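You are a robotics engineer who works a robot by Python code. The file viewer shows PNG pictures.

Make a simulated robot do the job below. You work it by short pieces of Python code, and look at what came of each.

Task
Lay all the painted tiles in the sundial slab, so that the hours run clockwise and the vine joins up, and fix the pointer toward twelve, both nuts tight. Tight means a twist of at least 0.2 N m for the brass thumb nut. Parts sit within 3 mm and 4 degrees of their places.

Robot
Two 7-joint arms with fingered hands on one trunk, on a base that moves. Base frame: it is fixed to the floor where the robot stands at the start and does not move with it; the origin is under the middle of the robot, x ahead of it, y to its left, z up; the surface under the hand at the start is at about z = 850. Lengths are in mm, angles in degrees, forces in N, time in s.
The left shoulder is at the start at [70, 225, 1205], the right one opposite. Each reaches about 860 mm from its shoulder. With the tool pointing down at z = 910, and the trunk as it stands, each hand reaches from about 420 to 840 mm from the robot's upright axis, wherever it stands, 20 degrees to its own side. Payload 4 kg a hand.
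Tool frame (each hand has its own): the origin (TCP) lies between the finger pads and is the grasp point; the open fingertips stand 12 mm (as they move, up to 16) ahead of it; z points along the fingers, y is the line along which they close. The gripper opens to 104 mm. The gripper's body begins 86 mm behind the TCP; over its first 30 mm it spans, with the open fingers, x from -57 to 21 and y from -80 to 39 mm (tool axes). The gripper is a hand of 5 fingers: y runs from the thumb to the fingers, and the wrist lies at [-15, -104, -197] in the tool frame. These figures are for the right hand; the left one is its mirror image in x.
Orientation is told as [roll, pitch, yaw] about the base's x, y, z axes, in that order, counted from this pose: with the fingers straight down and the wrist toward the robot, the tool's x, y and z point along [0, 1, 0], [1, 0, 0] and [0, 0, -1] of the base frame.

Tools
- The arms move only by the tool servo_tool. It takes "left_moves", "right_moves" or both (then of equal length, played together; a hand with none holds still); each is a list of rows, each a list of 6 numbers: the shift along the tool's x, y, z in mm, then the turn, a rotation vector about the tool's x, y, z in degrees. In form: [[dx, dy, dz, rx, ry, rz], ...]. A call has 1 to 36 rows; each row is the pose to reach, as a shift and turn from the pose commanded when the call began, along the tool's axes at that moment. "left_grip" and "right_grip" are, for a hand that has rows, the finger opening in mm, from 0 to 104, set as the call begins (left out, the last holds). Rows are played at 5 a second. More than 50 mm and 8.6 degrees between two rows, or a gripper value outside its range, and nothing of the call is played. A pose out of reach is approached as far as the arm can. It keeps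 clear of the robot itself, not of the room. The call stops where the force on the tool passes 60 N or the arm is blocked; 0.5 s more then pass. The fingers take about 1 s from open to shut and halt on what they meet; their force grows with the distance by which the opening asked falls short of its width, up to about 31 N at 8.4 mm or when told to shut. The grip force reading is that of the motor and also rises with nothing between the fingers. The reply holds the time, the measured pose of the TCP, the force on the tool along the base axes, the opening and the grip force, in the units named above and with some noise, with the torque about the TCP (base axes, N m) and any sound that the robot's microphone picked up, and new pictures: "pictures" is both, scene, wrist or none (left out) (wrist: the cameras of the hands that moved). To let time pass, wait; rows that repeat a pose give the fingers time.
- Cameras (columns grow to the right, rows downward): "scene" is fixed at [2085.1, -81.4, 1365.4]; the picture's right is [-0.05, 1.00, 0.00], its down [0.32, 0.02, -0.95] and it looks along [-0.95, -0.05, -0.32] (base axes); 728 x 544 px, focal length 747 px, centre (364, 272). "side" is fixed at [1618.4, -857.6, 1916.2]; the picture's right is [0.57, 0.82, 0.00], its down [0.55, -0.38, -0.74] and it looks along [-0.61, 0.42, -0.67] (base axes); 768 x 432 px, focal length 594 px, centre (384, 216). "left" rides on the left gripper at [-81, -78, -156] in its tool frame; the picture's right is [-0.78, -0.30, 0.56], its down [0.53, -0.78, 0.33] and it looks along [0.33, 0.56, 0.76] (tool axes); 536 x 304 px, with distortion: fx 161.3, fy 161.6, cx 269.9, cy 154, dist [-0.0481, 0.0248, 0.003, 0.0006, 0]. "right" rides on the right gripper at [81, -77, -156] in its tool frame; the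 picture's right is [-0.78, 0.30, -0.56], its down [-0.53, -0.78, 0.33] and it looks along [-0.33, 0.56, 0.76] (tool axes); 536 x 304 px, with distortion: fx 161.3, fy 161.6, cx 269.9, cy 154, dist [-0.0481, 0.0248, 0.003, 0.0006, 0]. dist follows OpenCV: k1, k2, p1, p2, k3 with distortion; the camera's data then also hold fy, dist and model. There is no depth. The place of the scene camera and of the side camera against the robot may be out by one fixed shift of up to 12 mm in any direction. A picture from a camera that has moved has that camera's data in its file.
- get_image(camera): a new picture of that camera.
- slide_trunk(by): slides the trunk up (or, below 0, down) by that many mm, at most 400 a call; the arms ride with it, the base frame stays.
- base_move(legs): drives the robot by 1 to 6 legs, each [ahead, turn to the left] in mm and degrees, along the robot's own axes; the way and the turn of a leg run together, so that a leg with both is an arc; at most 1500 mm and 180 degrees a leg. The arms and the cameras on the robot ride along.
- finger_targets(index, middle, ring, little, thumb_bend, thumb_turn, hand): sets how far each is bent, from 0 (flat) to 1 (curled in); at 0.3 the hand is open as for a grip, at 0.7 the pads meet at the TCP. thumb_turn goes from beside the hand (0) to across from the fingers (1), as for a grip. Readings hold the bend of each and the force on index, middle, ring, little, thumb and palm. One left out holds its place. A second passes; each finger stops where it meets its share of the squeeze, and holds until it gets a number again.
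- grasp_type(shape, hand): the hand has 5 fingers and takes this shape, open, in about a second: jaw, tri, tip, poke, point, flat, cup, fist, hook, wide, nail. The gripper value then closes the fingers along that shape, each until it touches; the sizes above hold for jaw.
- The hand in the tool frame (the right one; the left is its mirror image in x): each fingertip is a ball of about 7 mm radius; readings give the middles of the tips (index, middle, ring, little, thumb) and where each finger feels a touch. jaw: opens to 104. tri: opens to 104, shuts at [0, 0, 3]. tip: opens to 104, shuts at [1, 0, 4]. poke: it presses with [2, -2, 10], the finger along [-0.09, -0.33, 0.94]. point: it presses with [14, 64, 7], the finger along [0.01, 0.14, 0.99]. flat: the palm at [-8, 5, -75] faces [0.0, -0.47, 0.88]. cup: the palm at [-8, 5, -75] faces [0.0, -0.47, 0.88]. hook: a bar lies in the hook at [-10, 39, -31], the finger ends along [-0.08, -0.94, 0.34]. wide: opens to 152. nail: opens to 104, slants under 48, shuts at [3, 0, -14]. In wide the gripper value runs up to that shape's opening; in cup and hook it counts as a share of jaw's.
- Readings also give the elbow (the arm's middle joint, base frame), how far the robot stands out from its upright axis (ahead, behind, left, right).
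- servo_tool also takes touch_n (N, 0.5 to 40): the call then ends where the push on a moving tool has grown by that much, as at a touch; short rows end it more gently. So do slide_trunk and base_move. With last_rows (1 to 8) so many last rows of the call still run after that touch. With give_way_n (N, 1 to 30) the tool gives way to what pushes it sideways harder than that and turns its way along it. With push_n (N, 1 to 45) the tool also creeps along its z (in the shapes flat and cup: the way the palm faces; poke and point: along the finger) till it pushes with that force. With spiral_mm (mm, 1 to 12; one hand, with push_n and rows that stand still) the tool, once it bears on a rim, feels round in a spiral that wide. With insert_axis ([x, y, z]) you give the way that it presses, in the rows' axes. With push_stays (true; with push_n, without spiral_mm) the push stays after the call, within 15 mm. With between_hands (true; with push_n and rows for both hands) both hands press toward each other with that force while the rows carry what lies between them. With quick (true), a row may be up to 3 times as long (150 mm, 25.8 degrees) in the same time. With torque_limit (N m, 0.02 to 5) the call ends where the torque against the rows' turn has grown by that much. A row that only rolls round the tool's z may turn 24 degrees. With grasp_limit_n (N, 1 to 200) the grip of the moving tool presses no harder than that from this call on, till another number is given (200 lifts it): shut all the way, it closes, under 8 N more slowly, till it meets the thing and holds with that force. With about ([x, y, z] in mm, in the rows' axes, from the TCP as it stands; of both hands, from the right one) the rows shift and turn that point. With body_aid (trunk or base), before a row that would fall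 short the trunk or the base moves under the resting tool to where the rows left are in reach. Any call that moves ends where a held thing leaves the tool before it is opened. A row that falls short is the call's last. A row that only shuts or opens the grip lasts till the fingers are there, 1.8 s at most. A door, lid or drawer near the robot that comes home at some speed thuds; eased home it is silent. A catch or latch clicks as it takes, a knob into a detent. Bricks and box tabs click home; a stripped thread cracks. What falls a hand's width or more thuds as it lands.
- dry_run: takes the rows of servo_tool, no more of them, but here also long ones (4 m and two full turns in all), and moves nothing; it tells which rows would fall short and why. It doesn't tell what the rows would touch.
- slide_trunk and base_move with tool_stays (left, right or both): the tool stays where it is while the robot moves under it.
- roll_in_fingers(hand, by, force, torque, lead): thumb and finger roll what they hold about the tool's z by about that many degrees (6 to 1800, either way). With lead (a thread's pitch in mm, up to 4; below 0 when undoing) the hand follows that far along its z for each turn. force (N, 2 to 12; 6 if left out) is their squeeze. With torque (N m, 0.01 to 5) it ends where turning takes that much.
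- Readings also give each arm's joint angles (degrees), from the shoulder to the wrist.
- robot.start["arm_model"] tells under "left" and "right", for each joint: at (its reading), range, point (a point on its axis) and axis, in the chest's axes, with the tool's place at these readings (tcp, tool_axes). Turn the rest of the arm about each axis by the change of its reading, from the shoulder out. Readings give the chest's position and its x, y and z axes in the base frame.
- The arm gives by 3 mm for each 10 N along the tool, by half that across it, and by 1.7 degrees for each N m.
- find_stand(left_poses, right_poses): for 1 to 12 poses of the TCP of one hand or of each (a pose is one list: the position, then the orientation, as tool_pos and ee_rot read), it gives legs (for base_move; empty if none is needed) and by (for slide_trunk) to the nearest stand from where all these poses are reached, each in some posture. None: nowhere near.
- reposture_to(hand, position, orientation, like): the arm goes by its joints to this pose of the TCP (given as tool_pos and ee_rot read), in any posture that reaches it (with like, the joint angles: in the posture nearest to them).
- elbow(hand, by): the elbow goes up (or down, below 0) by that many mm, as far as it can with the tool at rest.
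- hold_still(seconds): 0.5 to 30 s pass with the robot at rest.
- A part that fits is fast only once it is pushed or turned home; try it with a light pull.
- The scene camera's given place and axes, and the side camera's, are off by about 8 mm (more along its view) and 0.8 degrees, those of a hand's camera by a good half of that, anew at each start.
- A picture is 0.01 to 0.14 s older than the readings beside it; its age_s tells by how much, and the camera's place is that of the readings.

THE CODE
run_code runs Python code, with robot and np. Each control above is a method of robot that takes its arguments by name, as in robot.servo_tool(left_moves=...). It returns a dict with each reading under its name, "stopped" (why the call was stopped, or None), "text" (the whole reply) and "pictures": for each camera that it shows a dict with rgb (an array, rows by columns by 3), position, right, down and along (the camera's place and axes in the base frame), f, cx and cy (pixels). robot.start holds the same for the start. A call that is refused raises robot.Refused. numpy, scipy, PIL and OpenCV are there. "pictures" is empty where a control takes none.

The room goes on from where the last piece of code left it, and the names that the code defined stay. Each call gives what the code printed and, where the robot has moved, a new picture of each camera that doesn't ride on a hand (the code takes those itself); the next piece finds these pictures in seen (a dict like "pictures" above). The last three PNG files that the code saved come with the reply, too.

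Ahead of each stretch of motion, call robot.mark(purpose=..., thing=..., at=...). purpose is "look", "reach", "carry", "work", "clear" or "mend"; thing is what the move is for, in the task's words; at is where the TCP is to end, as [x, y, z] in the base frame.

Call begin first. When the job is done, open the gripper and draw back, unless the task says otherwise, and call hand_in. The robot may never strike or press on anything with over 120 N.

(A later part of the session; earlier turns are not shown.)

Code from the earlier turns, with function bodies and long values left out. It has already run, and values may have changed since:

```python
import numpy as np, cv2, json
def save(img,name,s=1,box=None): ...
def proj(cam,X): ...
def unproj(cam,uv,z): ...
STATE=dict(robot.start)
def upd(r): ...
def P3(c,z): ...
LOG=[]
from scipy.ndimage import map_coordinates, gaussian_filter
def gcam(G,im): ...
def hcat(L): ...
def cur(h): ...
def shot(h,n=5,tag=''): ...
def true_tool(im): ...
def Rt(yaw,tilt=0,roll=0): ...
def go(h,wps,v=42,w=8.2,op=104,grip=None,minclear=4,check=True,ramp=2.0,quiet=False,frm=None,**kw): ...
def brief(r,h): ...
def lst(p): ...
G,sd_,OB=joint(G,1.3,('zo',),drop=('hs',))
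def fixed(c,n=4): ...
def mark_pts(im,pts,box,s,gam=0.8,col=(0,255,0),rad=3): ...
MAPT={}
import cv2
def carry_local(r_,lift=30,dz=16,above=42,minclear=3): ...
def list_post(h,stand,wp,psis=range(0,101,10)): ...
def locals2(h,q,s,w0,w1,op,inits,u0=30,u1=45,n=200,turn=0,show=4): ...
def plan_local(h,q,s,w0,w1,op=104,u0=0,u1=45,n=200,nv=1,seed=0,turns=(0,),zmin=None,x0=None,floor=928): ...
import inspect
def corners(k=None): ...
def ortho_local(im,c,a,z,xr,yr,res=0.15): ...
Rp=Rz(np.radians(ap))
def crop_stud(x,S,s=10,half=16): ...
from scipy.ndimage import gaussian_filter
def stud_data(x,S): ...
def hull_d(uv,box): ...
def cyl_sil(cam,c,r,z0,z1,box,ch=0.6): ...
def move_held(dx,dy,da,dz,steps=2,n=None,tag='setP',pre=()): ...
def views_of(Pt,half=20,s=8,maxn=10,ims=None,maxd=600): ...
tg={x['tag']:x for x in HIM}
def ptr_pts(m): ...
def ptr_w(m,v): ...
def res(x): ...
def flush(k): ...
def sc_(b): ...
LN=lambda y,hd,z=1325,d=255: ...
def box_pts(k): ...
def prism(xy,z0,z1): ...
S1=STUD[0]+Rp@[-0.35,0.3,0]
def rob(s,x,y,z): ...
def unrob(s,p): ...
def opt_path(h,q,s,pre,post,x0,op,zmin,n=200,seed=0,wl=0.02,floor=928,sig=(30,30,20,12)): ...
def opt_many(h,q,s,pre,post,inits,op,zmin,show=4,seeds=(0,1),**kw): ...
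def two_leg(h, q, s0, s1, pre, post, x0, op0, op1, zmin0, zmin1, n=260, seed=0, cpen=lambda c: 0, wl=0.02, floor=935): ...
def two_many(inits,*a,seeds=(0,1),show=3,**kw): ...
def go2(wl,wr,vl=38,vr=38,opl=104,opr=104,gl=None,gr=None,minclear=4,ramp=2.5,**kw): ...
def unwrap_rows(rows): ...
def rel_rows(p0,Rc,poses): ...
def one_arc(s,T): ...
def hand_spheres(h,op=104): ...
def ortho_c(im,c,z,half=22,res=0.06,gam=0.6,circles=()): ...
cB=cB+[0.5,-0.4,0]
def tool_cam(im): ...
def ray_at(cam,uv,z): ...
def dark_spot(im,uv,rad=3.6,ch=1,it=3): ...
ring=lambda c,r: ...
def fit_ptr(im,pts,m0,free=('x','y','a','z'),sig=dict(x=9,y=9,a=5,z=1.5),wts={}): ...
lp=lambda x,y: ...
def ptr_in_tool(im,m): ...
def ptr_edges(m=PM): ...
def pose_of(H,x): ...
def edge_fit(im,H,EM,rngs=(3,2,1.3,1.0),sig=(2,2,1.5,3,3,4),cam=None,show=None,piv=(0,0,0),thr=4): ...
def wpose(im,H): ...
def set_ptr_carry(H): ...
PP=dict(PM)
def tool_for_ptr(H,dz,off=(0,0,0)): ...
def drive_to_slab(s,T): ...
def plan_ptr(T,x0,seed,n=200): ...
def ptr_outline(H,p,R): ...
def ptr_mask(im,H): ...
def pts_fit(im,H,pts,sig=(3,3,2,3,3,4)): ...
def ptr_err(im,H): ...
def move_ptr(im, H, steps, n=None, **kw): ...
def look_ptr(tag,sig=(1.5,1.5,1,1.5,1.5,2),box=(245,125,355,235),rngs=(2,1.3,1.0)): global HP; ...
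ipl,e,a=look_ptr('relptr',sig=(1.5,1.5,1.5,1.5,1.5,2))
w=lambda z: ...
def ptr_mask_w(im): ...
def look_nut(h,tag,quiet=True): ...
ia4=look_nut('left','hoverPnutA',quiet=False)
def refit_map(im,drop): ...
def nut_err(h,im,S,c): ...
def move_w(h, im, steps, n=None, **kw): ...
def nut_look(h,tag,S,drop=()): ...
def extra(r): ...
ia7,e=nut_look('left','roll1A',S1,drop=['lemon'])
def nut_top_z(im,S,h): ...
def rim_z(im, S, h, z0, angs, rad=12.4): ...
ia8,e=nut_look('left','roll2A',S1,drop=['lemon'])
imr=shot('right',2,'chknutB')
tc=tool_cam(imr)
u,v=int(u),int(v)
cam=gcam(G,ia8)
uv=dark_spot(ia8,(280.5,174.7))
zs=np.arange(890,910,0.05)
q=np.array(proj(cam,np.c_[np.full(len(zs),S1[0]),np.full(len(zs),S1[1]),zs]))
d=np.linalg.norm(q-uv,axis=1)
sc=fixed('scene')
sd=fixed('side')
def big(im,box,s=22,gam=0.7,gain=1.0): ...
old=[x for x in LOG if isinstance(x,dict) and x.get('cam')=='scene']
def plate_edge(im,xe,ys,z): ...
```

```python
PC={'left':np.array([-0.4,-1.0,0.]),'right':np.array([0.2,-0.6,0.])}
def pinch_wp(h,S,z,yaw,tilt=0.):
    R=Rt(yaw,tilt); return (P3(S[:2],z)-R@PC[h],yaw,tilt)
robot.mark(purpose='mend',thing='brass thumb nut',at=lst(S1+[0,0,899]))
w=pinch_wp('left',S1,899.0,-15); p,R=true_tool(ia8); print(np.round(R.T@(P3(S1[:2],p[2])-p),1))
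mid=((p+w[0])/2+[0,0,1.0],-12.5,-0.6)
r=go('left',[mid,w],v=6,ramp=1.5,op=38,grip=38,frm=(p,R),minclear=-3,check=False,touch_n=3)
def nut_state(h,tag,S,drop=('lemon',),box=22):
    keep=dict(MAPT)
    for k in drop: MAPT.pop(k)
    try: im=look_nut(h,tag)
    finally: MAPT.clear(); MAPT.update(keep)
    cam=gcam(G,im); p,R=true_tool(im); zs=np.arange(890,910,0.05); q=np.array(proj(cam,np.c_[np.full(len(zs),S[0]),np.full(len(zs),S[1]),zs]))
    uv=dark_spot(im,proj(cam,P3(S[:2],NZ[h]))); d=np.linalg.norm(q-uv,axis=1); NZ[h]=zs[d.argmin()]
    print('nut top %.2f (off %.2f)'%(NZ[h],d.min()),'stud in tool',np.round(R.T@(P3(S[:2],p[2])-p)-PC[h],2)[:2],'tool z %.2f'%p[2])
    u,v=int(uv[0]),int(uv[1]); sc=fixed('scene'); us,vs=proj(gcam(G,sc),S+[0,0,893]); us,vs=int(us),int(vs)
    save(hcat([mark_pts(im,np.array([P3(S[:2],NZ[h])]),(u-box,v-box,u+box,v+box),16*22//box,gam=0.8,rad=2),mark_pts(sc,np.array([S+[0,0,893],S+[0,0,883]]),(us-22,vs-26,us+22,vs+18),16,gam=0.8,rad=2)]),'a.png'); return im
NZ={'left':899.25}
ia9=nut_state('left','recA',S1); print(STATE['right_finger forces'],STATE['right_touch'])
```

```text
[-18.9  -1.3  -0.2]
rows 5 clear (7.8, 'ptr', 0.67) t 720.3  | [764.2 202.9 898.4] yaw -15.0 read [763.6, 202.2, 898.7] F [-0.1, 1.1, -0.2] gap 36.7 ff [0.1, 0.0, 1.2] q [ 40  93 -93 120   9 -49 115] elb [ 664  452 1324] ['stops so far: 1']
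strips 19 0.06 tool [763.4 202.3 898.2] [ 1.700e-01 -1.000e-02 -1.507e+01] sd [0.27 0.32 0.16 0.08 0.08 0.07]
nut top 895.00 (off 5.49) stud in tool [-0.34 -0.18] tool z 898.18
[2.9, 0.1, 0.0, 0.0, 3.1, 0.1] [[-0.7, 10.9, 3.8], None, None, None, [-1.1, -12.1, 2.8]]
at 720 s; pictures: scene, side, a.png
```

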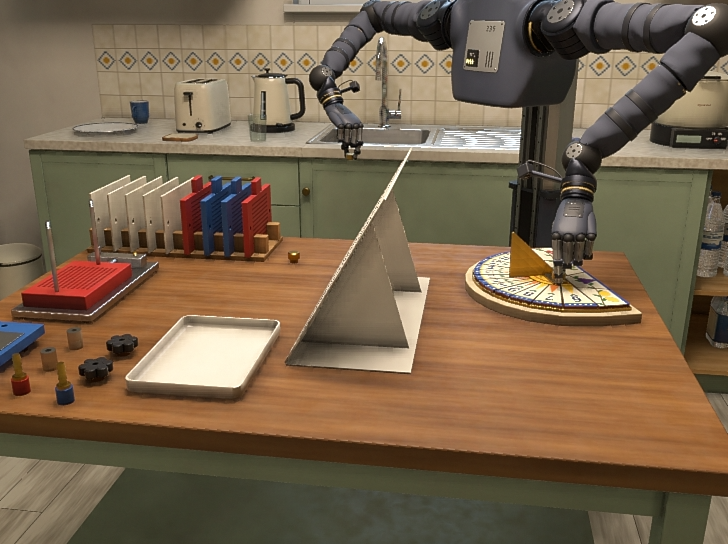

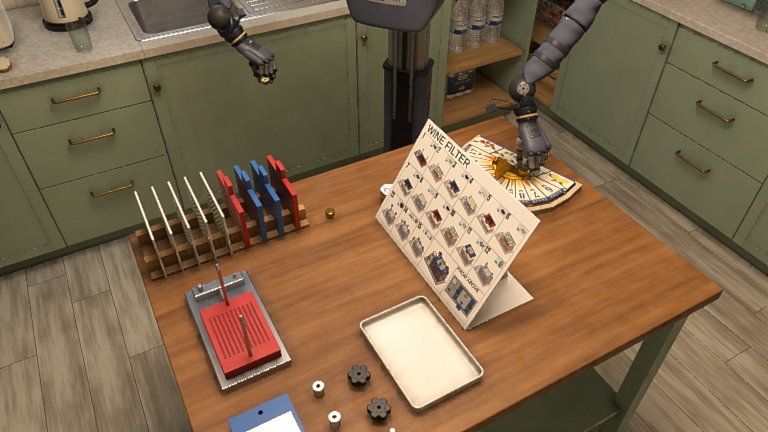

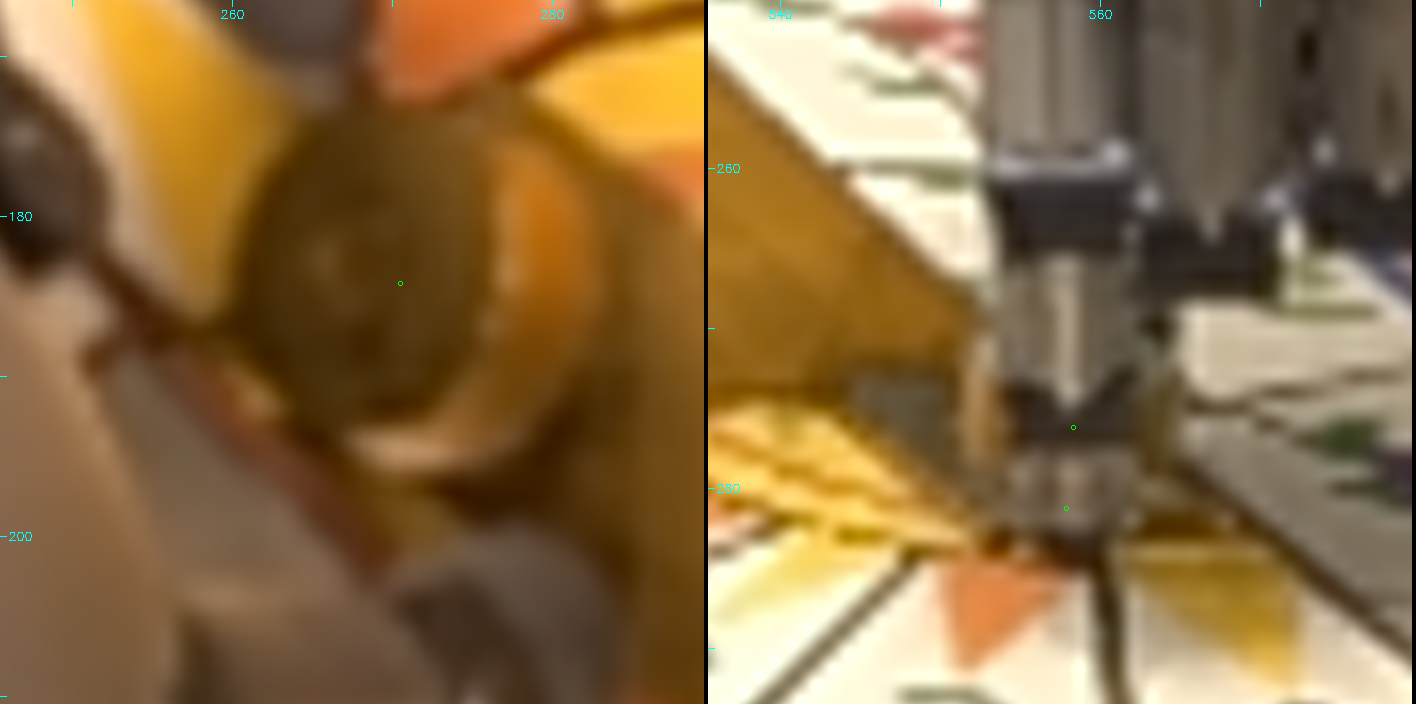

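```python
p,R=true_tool(ia9); print(STATE['left_touch'],STATE['left_fingertips'],STATE['left_ft_force'])
for t in STATE['left_touch']:
    if t is not None: print(np.round(Rp.T@(p+R@np.array(t)-[PP['x'],PP['y'],880.2]),1))
for t in STATE['left_fingertips']: print('tip',np.round(Rp.T@(p+R@np.array(t)-[PP['x'],PP['y'],880.2]),1))
save(mark_pts(ia9,np.array([S1+[0,0,z] for z in (883,887.7,899.25)]),(230,140,350,260),8,gam=0.7,rad=2),'b.png')
```

```text
[None, None, None, None, [-3.0, -31.1, 12.0]] [[0.2, 25.7, 3.5], [8.0, -3.9, -47.3], [24.6, -7.5, -56.0], [35.5, -7.9, -62.4], [1.1, -26.5, 3.4]] [-0.1, 1.1, -0.2]
[-12.2  12.7   6. ]
tip [11.7 64.4 14.5]
tip [-9.  41.8 65.3]
tip [-25.3  46.4  74. ]
tip [-35.1  51.2  80.5]
tip [-13.6  18.7  14.6]
at 720 s; pictures: b.png
```

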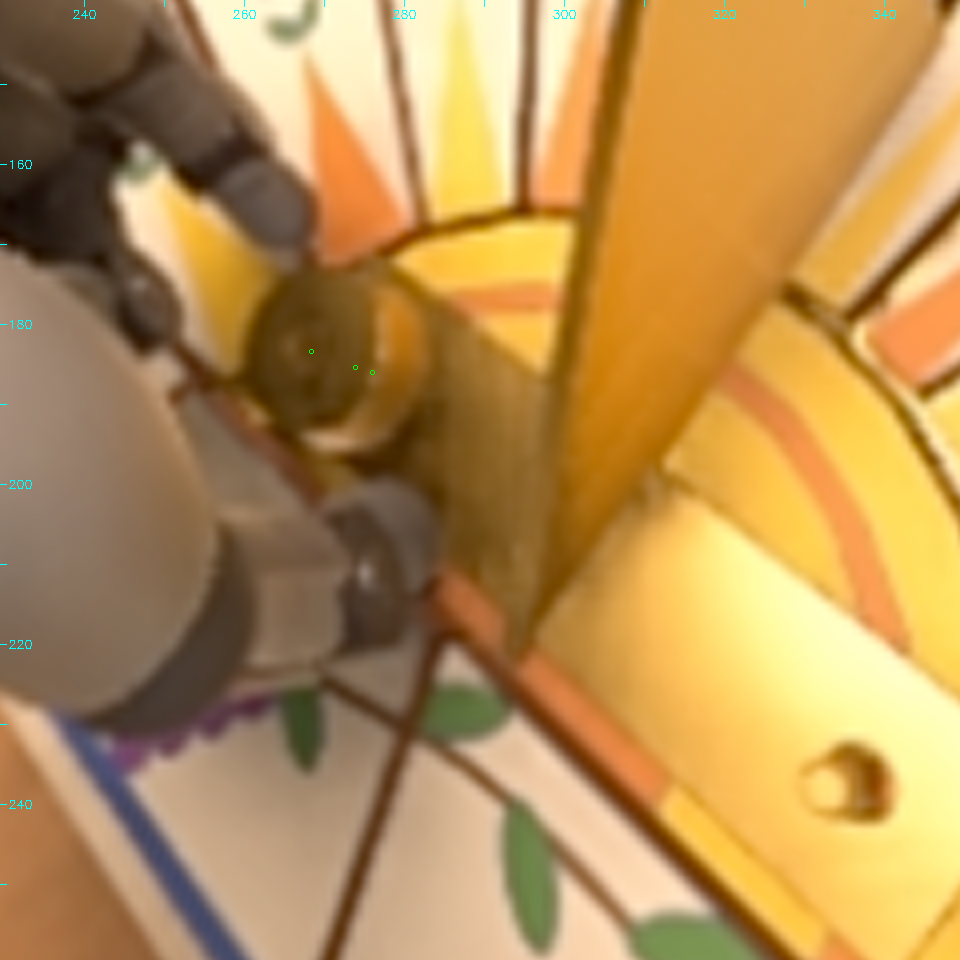

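```python
HIM=[x for x in LOG if isinstance(x,dict) and x.get('hand') in('right','left')]; tg.update({x['tag']:x for x in HIM})
def local_cam(x): return Rp.T@(gcam(G,x)['position']-[PP['x'],PP['y'],880.2])
def profile_peaks(im,path,z,ds,thr=6,k=4):
    cam=gcam(G,im); I=gaussian_filter(np.sqrt(im['rgbf'])*16,(0.4,0.4,0)); acc=0; n=0
    for o,d in path:
        q=np.array(proj(cam,np.array([ptr_w(PP,(o[0]+d[0]*t,o[1]+d[1]*t,z)) for t in ds]))); acc=acc+np.stack([map_coordinates(I[...,c],[q[:,1],q[:,0]],order=3) for c in range(3)],-1); n+=1
    return acc/n
# painted ring of the sun: radial position of its darkest (least green) line, seen from several sides
cs_=np.array([-20.2,0]); ds=np.arange(42,58,0.1)
for angs in (np.arange(15,35,2.),np.arange(-35,-15,2.)):
    A_=[];b_=[]
    for t in ('relsun','relptr','hoverPnutA','roll1A','roll2A','recA'):
        x=tg[t]; path=[(cs_,(np.cos(a),np.sin(a))) for a in np.radians(angs)]; f=profile_peaks(x,path,0,ds); gch=f[:,1]/f[:,0]
        w=np.clip(np.percentile(gch,70)-gch-0.02,0,None); r0=(w*ds).sum()/max(w.sum(),1e-9); am=np.radians(angs.mean()); d=np.array([np.cos(am),np.sin(am)]); c=local_cam(x); sl=(cs_+d*r0-c[:2])@d/c[2]
        print(t,'r %.2f slope %.2f contrast %.2f'%(r0,sl,w.max()))
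        if w.max()>0.07: A_.append([1,sl]); b_.append(r0)
    print('  -> r, dz',np.round(np.linalg.lstsq(np.array(A_),np.array(b_),rcond=None)[0],2))
outs=[]
for t in ('relptr','hoverPnutA','roll2A','recA'):
    x=tg[t]; O_,X_,Y_=ortho_local(x,np.array([PP['x'],PP['y']]),PP['a'],883.2,(-24,24),(-62,-14),0.12); v=np.clip(255*(np.clip(O_,0,255)/255)**0.8,0,255).astype(np.uint8).copy(); lp=lambda a,b:(int(round((-14-b)/0.12)),int(round((24-a)/0.12)))
    cv2.rectangle(v,lp(13.8,0),lp(-13.8,-53.1),(0,255,0),1); cv2.circle(v,lp(0,-40),32,(0,255,0),1); cv2.putText(v,t+str(np.round(local_cam(x))),(5,15),0,0.5,(255,0,0),1); outs.append(v)
save(np.hstack(outs),'a.png')
```

```text
relsun r 50.32 slope 0.34 contrast 0.10
relptr r 50.10 slope 0.10 contrast 0.09
hoverPnutA r 50.10 slope -0.12 contrast 0.05
roll1A r 50.08 slope -0.13 contrast 0.04
roll2A r 50.14 slope 0.19 contrast 0.06
recA r 50.20 slope 0.16 contrast 0.03
  -> r, dz [50.01  0.9 ]
relsun r 49.48 slope 0.78 contrast 0.08
relptr r 49.59 slope 0.52 contrast 0.02
hoverPnutA r 48.93 slope -0.32 contrast 0.13
roll1A r 49.01 slope -0.33 contrast 0.13
roll2A r 49.55 slope -0.11 contrast 0.14
recA r 49.60 slope -0.16 contrast 0.14
  -> r, dz [49.32  0.33]
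at 720 s; pictures: a.png
```

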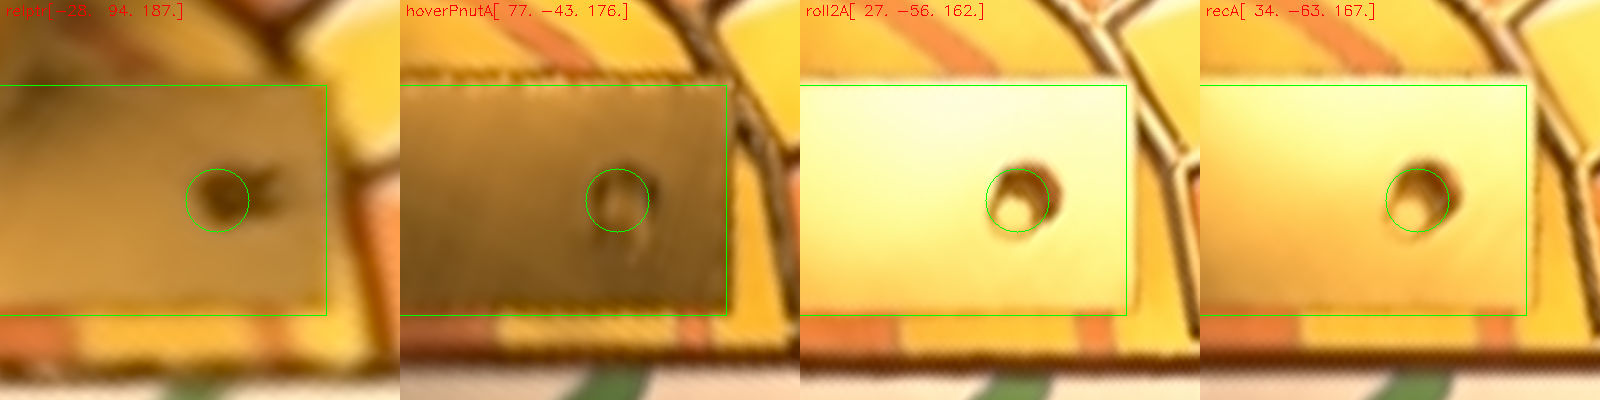

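```python
p,R=true_tool(ia9)
r=go('left',[pinch_wp('left',S1,900.2,-22),pinch_wp('left',S1,899.4,-42)],v=6,ramp=1.5,op=34,grip=33,frm=(p,R),minclear=-3,check=True); print(r.get('left_touch'))
NZ['left']=899.25; ia10=nut_state('left','recA2',S1)
```

```text
rows 5 clear (10.2, 'ptr', 0.0) t 721.7  | [763.4 201.8 899.9] yaw -41.7 read [764.3, 201.5, 899.3] F [-0.6, 1.8, 0.2] gap 33.5 ff [0.1, 0.1, 0.1] q [ 38  98 -93 115  -4 -25 103] elb [ 653  465 1345] ['stops so far: 1']
None
strips 23 0.11 tool [762.8 201.9 899.3] [ 3.000e-02 -2.000e-02 -4.198e+01] sd [0.24 0.32 0.16 0.08 0.07 0.06]
nut top 898.50 (off 3.80) stud in tool [-0.14  0.49] tool z 899.35
at 722 s; pictures: scene, side, a.png
```

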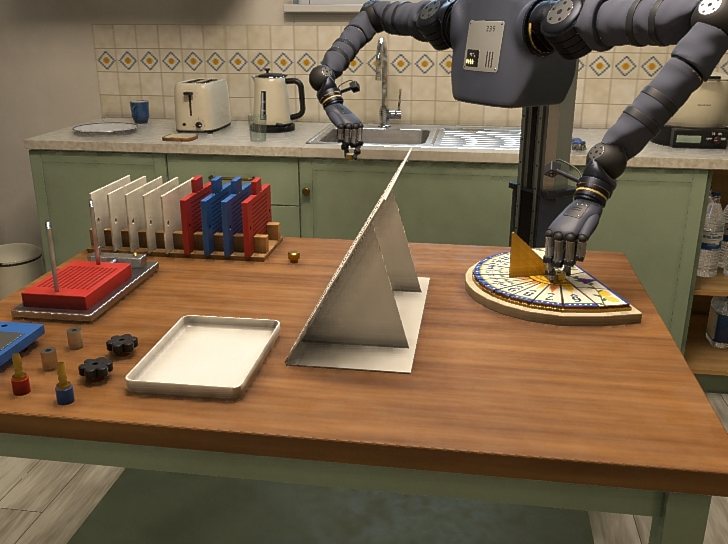

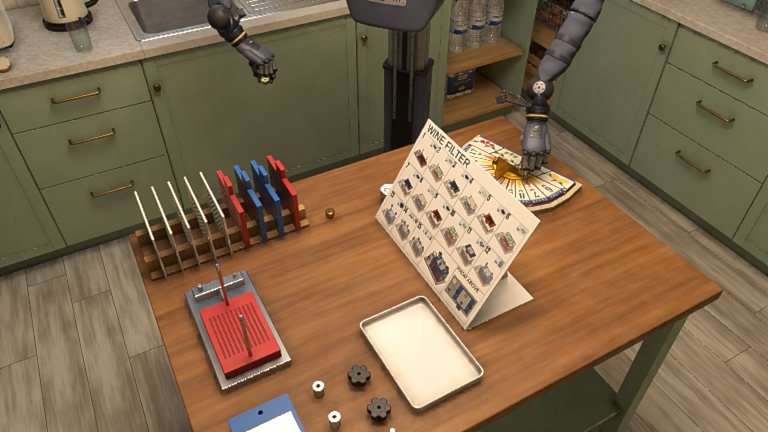

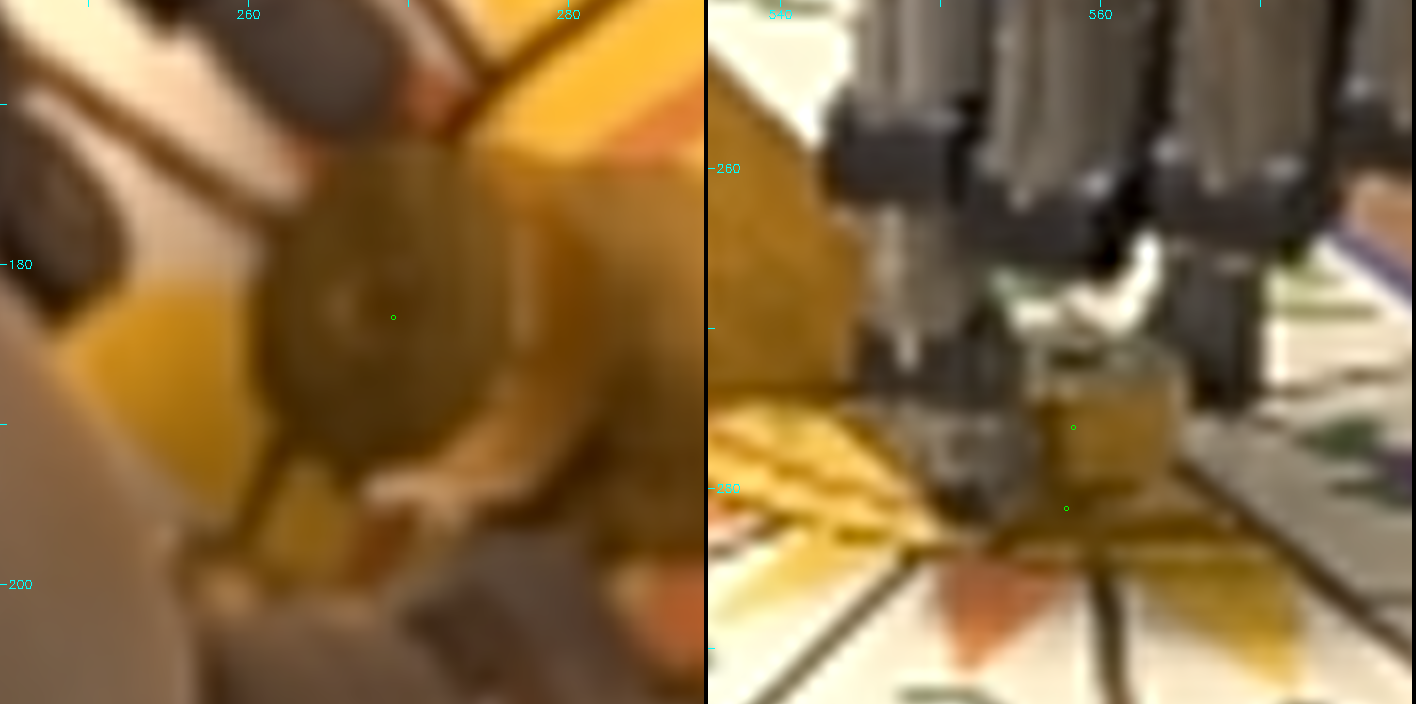

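```python
import inspect
ia11=nut_state('left','a11',S1)
sc=fixed('scene'); sd=fixed('side')
def crop(im,P,b=30,k=12,gam=0.8,pts=None):
    u,v=proj(gcam(G,im),P); u,v=int(u),int(v)
    return mark_pts(im,np.array([P]) if pts is None else np.array(pts),(u-b,v-b,u+b,v+b),k,gam=gam,rad=1)
save(hcat([crop(sc,S1+[0,0,890],40,8),crop(sd,S1+[0,0,890],40,8)]),'b.png')
ir=shot('right',4,'rb'); il=ia11
save(hcat([cv2.resize(il['rgb'].astype(np.uint8),None,fx=1.6,fy=1.6),cv2.resize(ir['rgb'].astype(np.uint8),None,fx=1.6,fy=1.6)]),'c.png')
print({k:STATE[k] for k in STATE if k.startswith(('left_f','right_f','left_t','right_t','left_g','right_g'))})
```

```text
strips 23 0.11 tool [762.8 201.9 899.3] [ 3.000e-02 -2.000e-02 -4.198e+01] sd [0.24 0.32 0.16 0.08 0.07 0.06]
nut top 898.45 (off 3.71) stud in tool [-0.14  0.49] tool z 899.35
{'left_tool_pos': [764.3, 201.5, 899.3], 'left_ft_force': [-0.6, 1.8, 0.2], 'left_finger_gap': 33.5, 'left_grip_force': 0.1, 'left_finger forces': [0.1, 0.1, 0.0, 0.0, 0.1, 0.0], 'left_fingertips': [[0.0, 24.2, 3.9], [9.1, -4.7, -47.0], [24.6, -7.5, -56.0], [35.5, -7.9, -62.4], [-0.1, -24.6, 2.6]], 'right_tool_pos': [50.6, -233.9, 985.3], 'right_ft_force': [0.8, 0.1, -0.4], 'right_finger_gap': 20.5, 'right_grip_force': 3.9, 'right_finger forces': [3.0, 0.0, 0.1, 0.1, 3.1, 0.0], 'right_fingertips': [[0.8, 15.7, 4.2], [-8.5, -2.7, -56.7], [-24.9, -4.7, -62.2], [-36.6, -5.4, -67.9], [0.0, -18.1, 3.4]], 'left_touch': [None, None, None, None, [-3.0, -31.1, 12.0]], 'right_touch': [[-1.4, 10.4, 4.0], None, None, None, [-1.0, -12.6, 2.4]]}
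at 722 s; pictures: a.png, b.png, c.png
```

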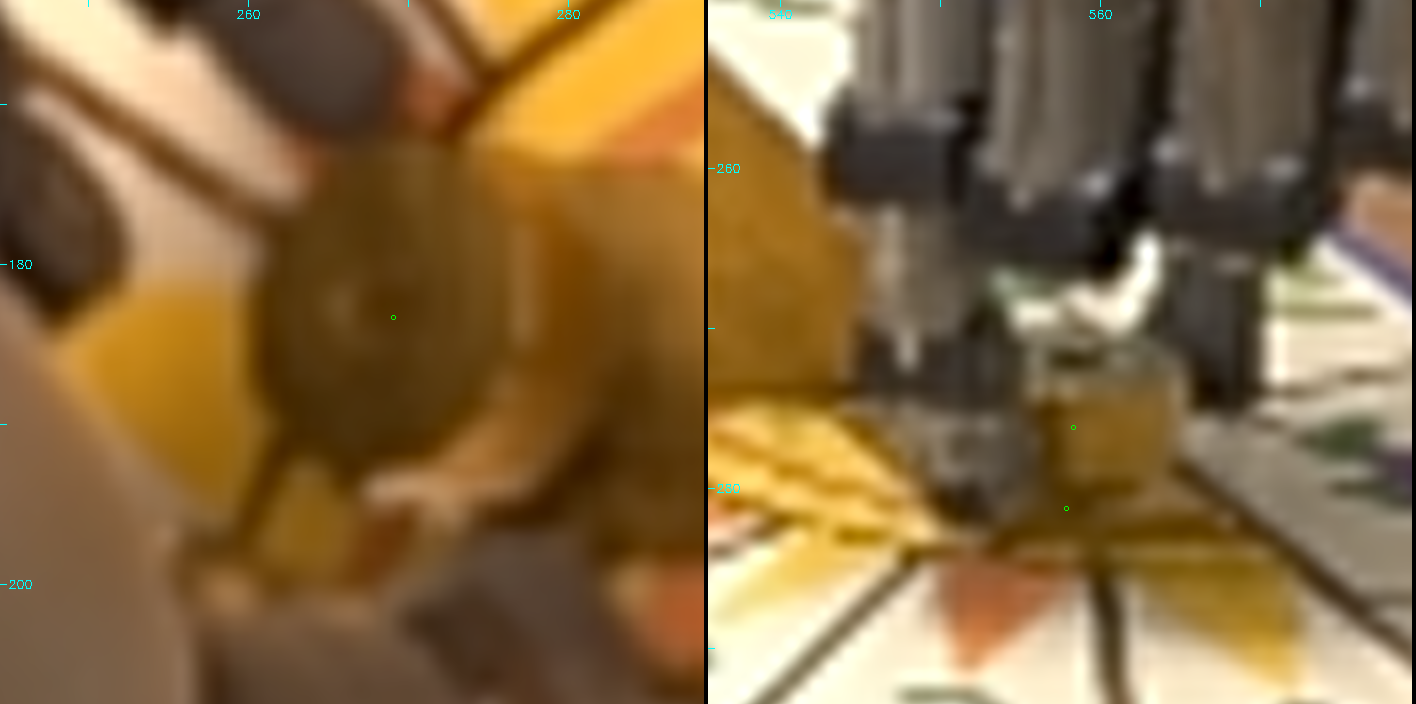

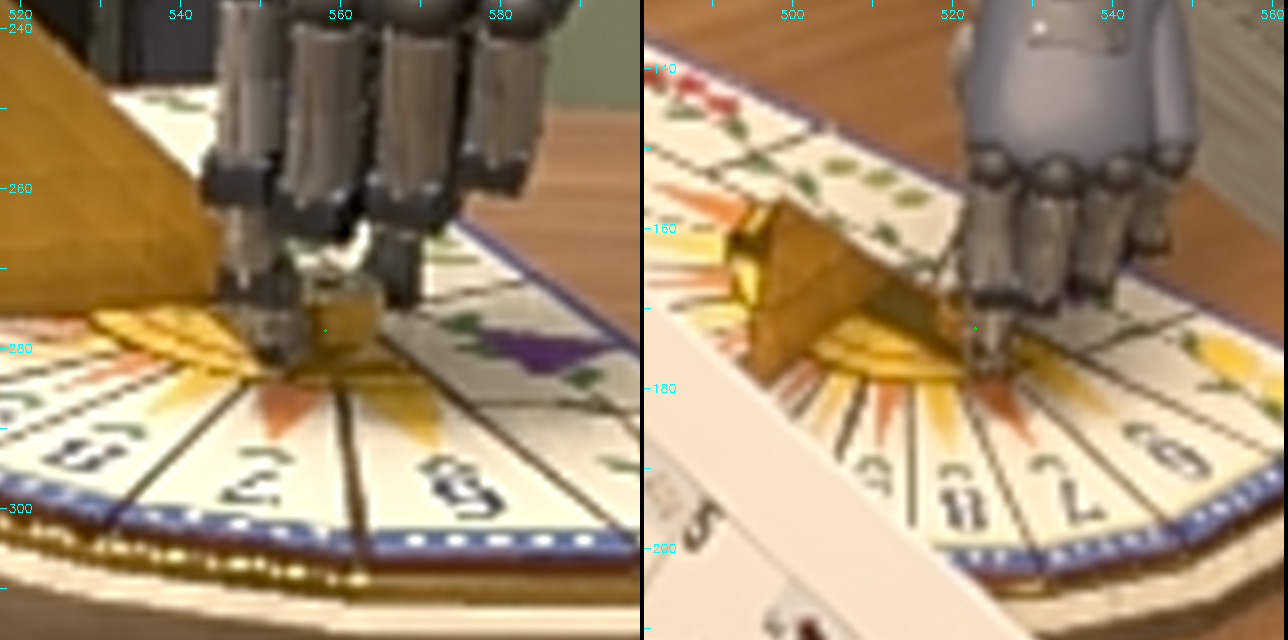

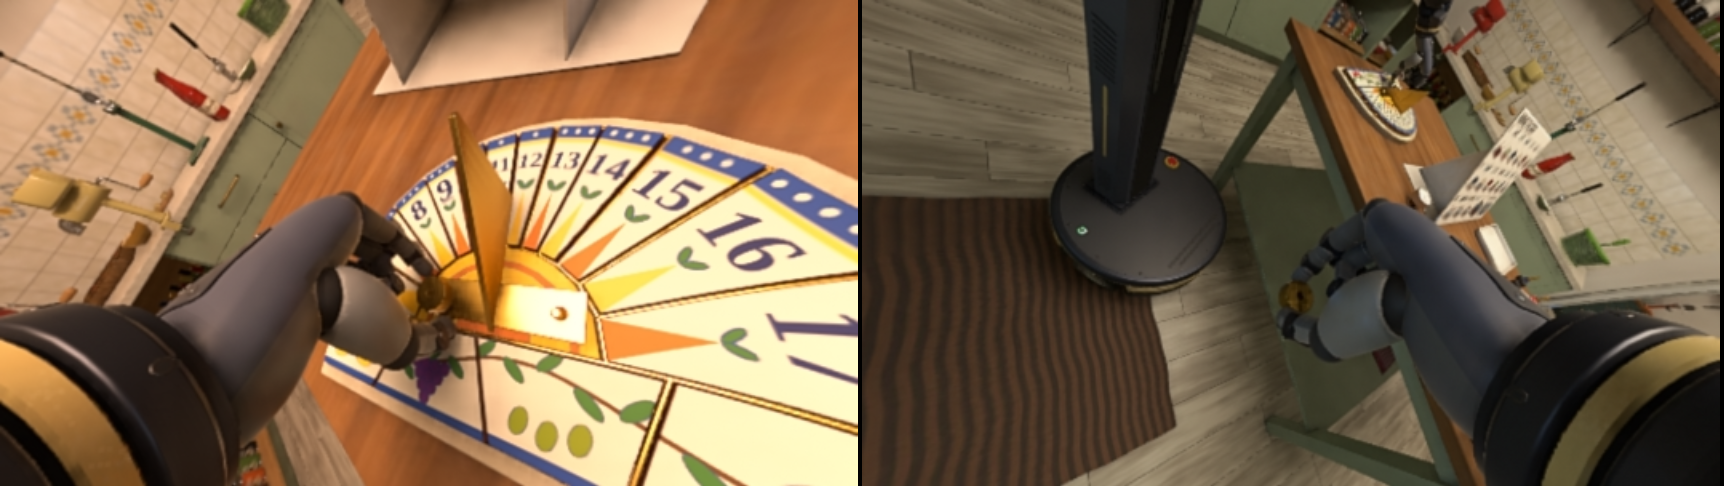

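```python
robot.mark(purpose='work',thing='brass thumb nut (far stud)',at=[762.8,201.9,899.4])
STATE.pop('left_touch',None)
r=upd(robot.servo_tool(left_moves=[[0,0,0,0,0,0]]*2,left_grip=12,grasp_limit_n=11)); brief(r,'left'); print(r['left_moment'],r.get('left_touch'))
r=upd(robot.hold_still(seconds=0.6)); brief(r,'left'); print(r['left_moment'],r.get('left_touch'),r['left_fingertips'])
```

```text
t 723.0  | [764.5 201.8 900.1] yaw -41.6 read [764.8, 202.0, 899.6] F [0.6, 0.1, 0.7] gap 21.0 ff [4.8, 0.1, 4.1] q [ 38  98 -93 115  -4 -25 104] elb [ 653  465 1345] ['stops so far: 1']
[-0.03, -0.03, -0.01] [[-2.3, 11.9, 4.1], None, None, None, [-1.7, -12.3, 2.2]]
t 723.6  | [764.3 201.9 900.4] yaw -41.6 read [764.6, 202.1, 899.8] F [1.4, 1.7, -0.1] gap 17.8 ff [5.6, 0.1, 5.4] q [ 38  98 -93 115  -4 -25 104] elb [ 653  465 1345] ['stops so far: 1']
[0.01, -0.03, 0.02] [[-1.4, 12.1, 3.2], None, None, None, [-1.9, -12.2, 3.0]] [[0.0, 16.2, 4.7], [8.3, -3.1, -57.3], [24.8, -6.6, -65.2], [35.9, -6.1, -69.3], [-0.5, -16.9, 3.7]]
at 724 s; pictures: scene, side
```

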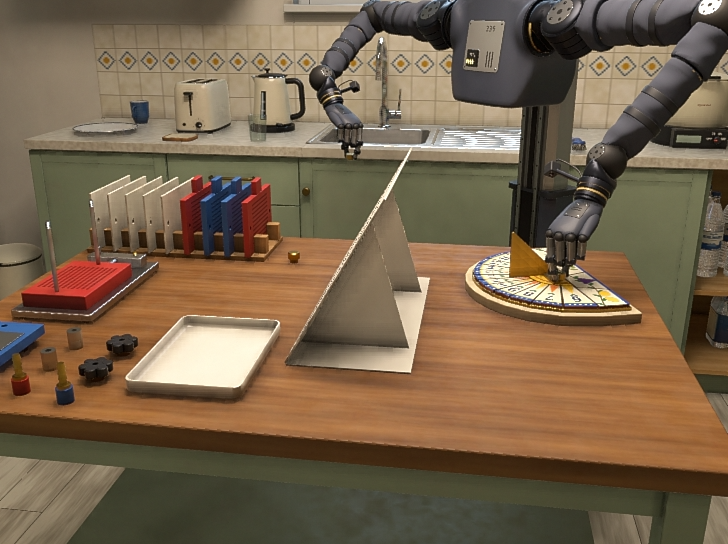

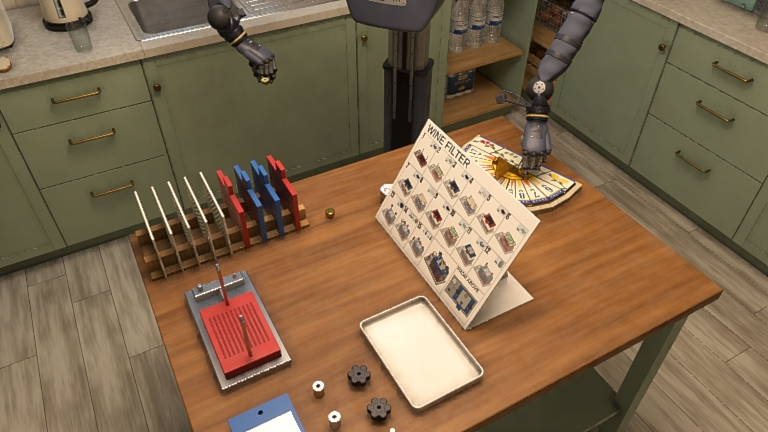

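```python
rows=[[0,0,0,0,0,3.0*(i+1)] for i in range(8)]
r=upd(robot.servo_tool(left_moves=rows,torque_limit=0.08,about=[-1.0,0,0])); brief(r,'left'); print(r['left_moment'],r.get('left_touch'),r['left_fingertips'])
r=upd(robot.hold_still(seconds=0.5)); brief(r,'left'); print(r['left_moment'],r.get('left_touch'),r['left_fingertips'])
p0=robot.start['pictures']
print(p0.keys())
if 'scene' in p0:
    a=p0['scene']['rgb'][215:300,250:440]; b=fixed('scene')['rgb'][215:300,250:440]
    save(np.vstack([cv2.resize(np.asarray(x).astype(np.uint8),None,fx=5,fy=5,interpolation=cv2.INTER_CUBIC) for x in (a,b)]),'b.png')
```

```text
t 725.5  | [765.2 200.  900.3] yaw -65.8 read [764.8, 201.5, 899.0] F [2.8, 0.7, -0.3] gap 18.4 ff [9.8, 0.1, 8.8] q [ 36  98 -90 107 -11  -2  92] elb [ 655  466 1350] ['stops so far: 1']
[-0.01, 0.01, -0.01] [[-2.0, 10.1, 4.3], None, None, None, [-2.2, -12.2, 3.1]] [[0.6, 14.2, 4.0], [8.5, -1.9, -59.3], [26.2, -3.7, -65.0], [37.3, -5.4, -70.6], [-0.5, -16.9, 3.7]]
t 726.0  | [765.2 200.  900.3] yaw -65.8 read [764.8, 201.5, 899.0] F [2.6, 0.4, 0.4] gap 18.5 ff [9.8, 0.1, 8.8] q [ 36  98 -90 107 -11  -2  92] elb [ 655  466 1350] ['stops so far: 1']
[0.03, -0.03, 0.03] [[-2.5, 10.5, 4.4], None, None, None, [-1.5, -12.2, 3.3]] [[0.6, 14.2, 4.0], [8.5, -1.9, -59.3], [26.2, -3.7, -65.0], [37.3, -5.4, -70.6], [-0.5, -16.9, 3.7]]
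dict_keys(['scene', 'right', 'left', 'side'])
at 726 s; pictures: scene, side, b.png
```

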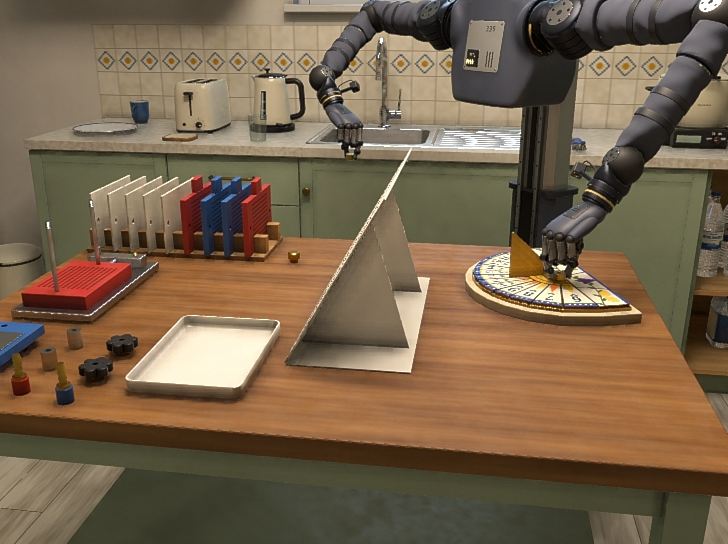

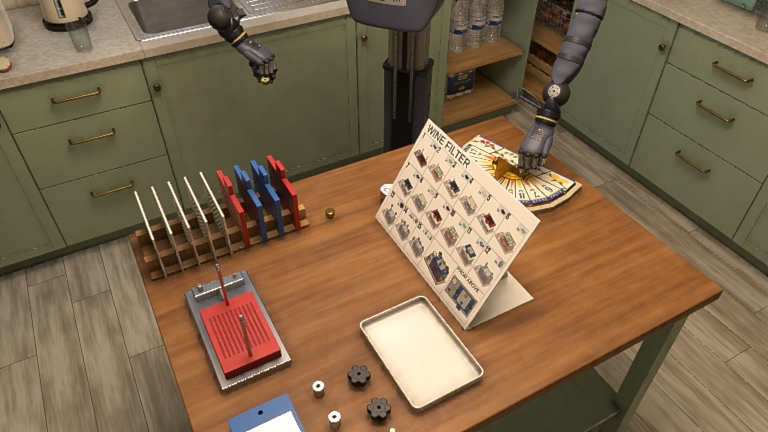

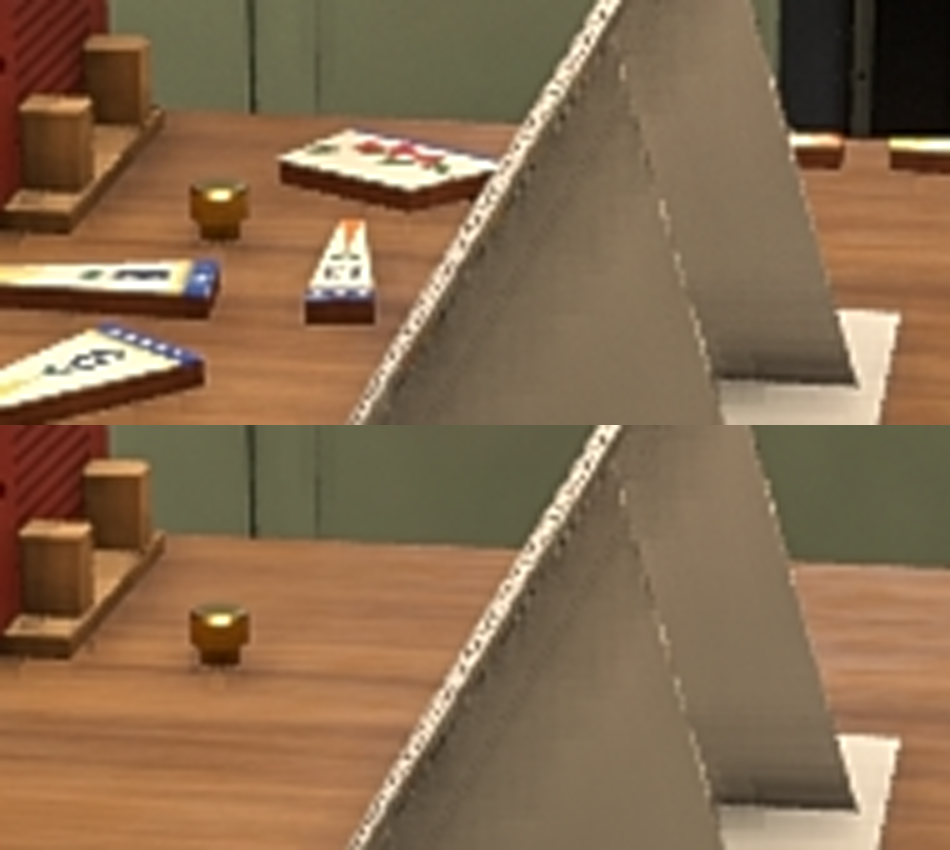

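```python
sc=fixed('scene'); Pb=unproj(gcam(G,sc),np.array([293.5,259.]),860.) if 'z' in inspect.signature(unproj).parameters else None
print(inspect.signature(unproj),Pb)
Pb=np.array(Pb).ravel(); Pb=P3(Pb[:2],862.)
c=[]
for i,im in enumerate(LOG):
    if im.get('cam') not in ('left','right'): continue
    try:
        cam=gcam(G,im); u,v=proj(cam,Pb); d=np.linalg.norm(np.array(im['position'])-Pb)
        if 20<u<516 and 20<v<284 and np.dot(np.array(im['along']),Pb-np.array(im['position']))>0.5*d and not im['mask'][int(v),int(u)]: c.append((d,i,im['tag'],u,v))
    except Exception as e: pass
c.sort(); print(c[:8])
save(hcat([mark_pts(LOG[i],np.array([Pb]),(int(u)-20,int(v)-20,int(u)+20,int(v)+20),9,gam=0.8,rad=1) for d,i,t,u,v in c[:4]]),'b.png')
sd=fixed('side'); save(cv2.resize(sd['rgb'][110:340,365:550].astype(np.uint8),None,fx=5,fy=5,interpolation=cv2.INTER_CUBIC),'c.png')
```

```text
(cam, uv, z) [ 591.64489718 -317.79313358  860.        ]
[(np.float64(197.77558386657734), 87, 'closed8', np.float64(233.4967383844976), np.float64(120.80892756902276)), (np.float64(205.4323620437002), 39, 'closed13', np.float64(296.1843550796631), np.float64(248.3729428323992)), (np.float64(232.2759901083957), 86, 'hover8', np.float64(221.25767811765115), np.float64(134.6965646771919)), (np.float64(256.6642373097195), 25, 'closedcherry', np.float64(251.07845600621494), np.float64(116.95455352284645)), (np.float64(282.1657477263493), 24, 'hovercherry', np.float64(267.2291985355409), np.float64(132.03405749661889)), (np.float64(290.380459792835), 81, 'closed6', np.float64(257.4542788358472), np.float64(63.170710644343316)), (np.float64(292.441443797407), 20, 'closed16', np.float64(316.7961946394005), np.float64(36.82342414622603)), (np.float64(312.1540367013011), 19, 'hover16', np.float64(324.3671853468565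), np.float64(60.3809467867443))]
at 726 s; pictures: b.png, c.png
```

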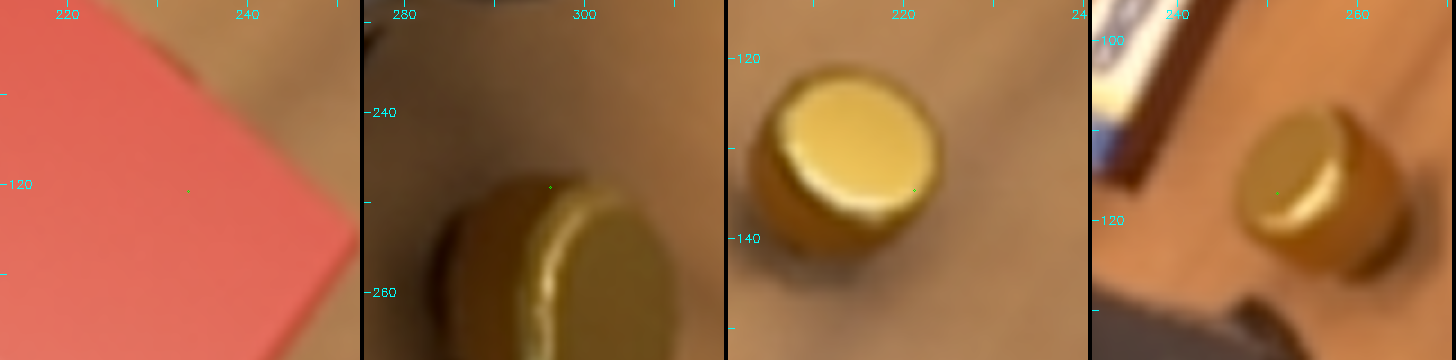

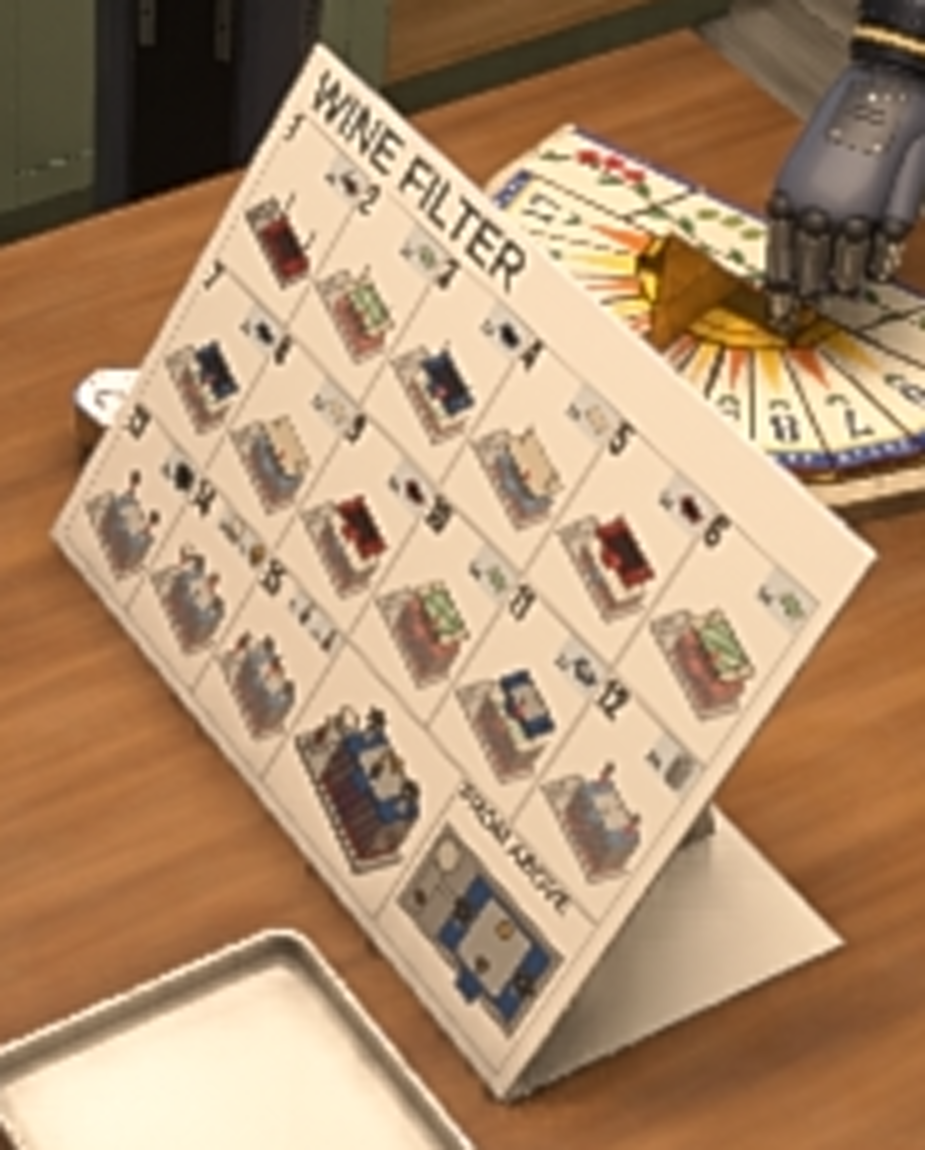

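```python
robot.mark(purpose='work',thing='brass thumb nut (far stud)',at=[762.8,201.9,897.0])
r=upd(robot.roll_in_fingers(hand='left',by=720,force=6,lead=0.6)); brief(r,'left'); print(r['left_moment'],r.get('left_touch'),r['left_fingertips'],r['right_finger forces'],r.get('right_touch'))
ia12=nut_state('left','a12',S1)
```

```text
t 771.7  | [764.4 200.8 899.7] yaw -65.8 read [763.9, 200.6, 898.5] F [-0.9, 0.1, -0.3] gap 26.7 ff [0.0, 0.1, 0.0] q [ 36  98 -90 107 -11  -3  92] elb [ 654  466 1344] ['stops so far: 1', 'fingers rolled: 718.0', 'strokes: 23']
[0.03, -0.03, 0.03] None [[-1.4, 20.1, 4.4], [7.7, -2.9, -51.4], [25.1, -4.5, -59.0], [37.3, -5.9, -64.5], [0.6, -22.0, 3.2]] [3.0, 0.1, 0.0, 0.0, 3.1, 0.0] [[-2.1, 11.2, 3.8], None, None, None, [-1.1, -13.1, 3.3]]
strips 23 0.10 tool [762.8 200.4 898.7] [ -0.14   0.23 -65.99] sd [0.27 0.31 0.19 0.07 0.08 0.06]
nut top 898.95 (off 0.10) stud in tool [ 0.34 -0.65] tool z 898.75
at 772 s; pictures: scene, side, a.png
```

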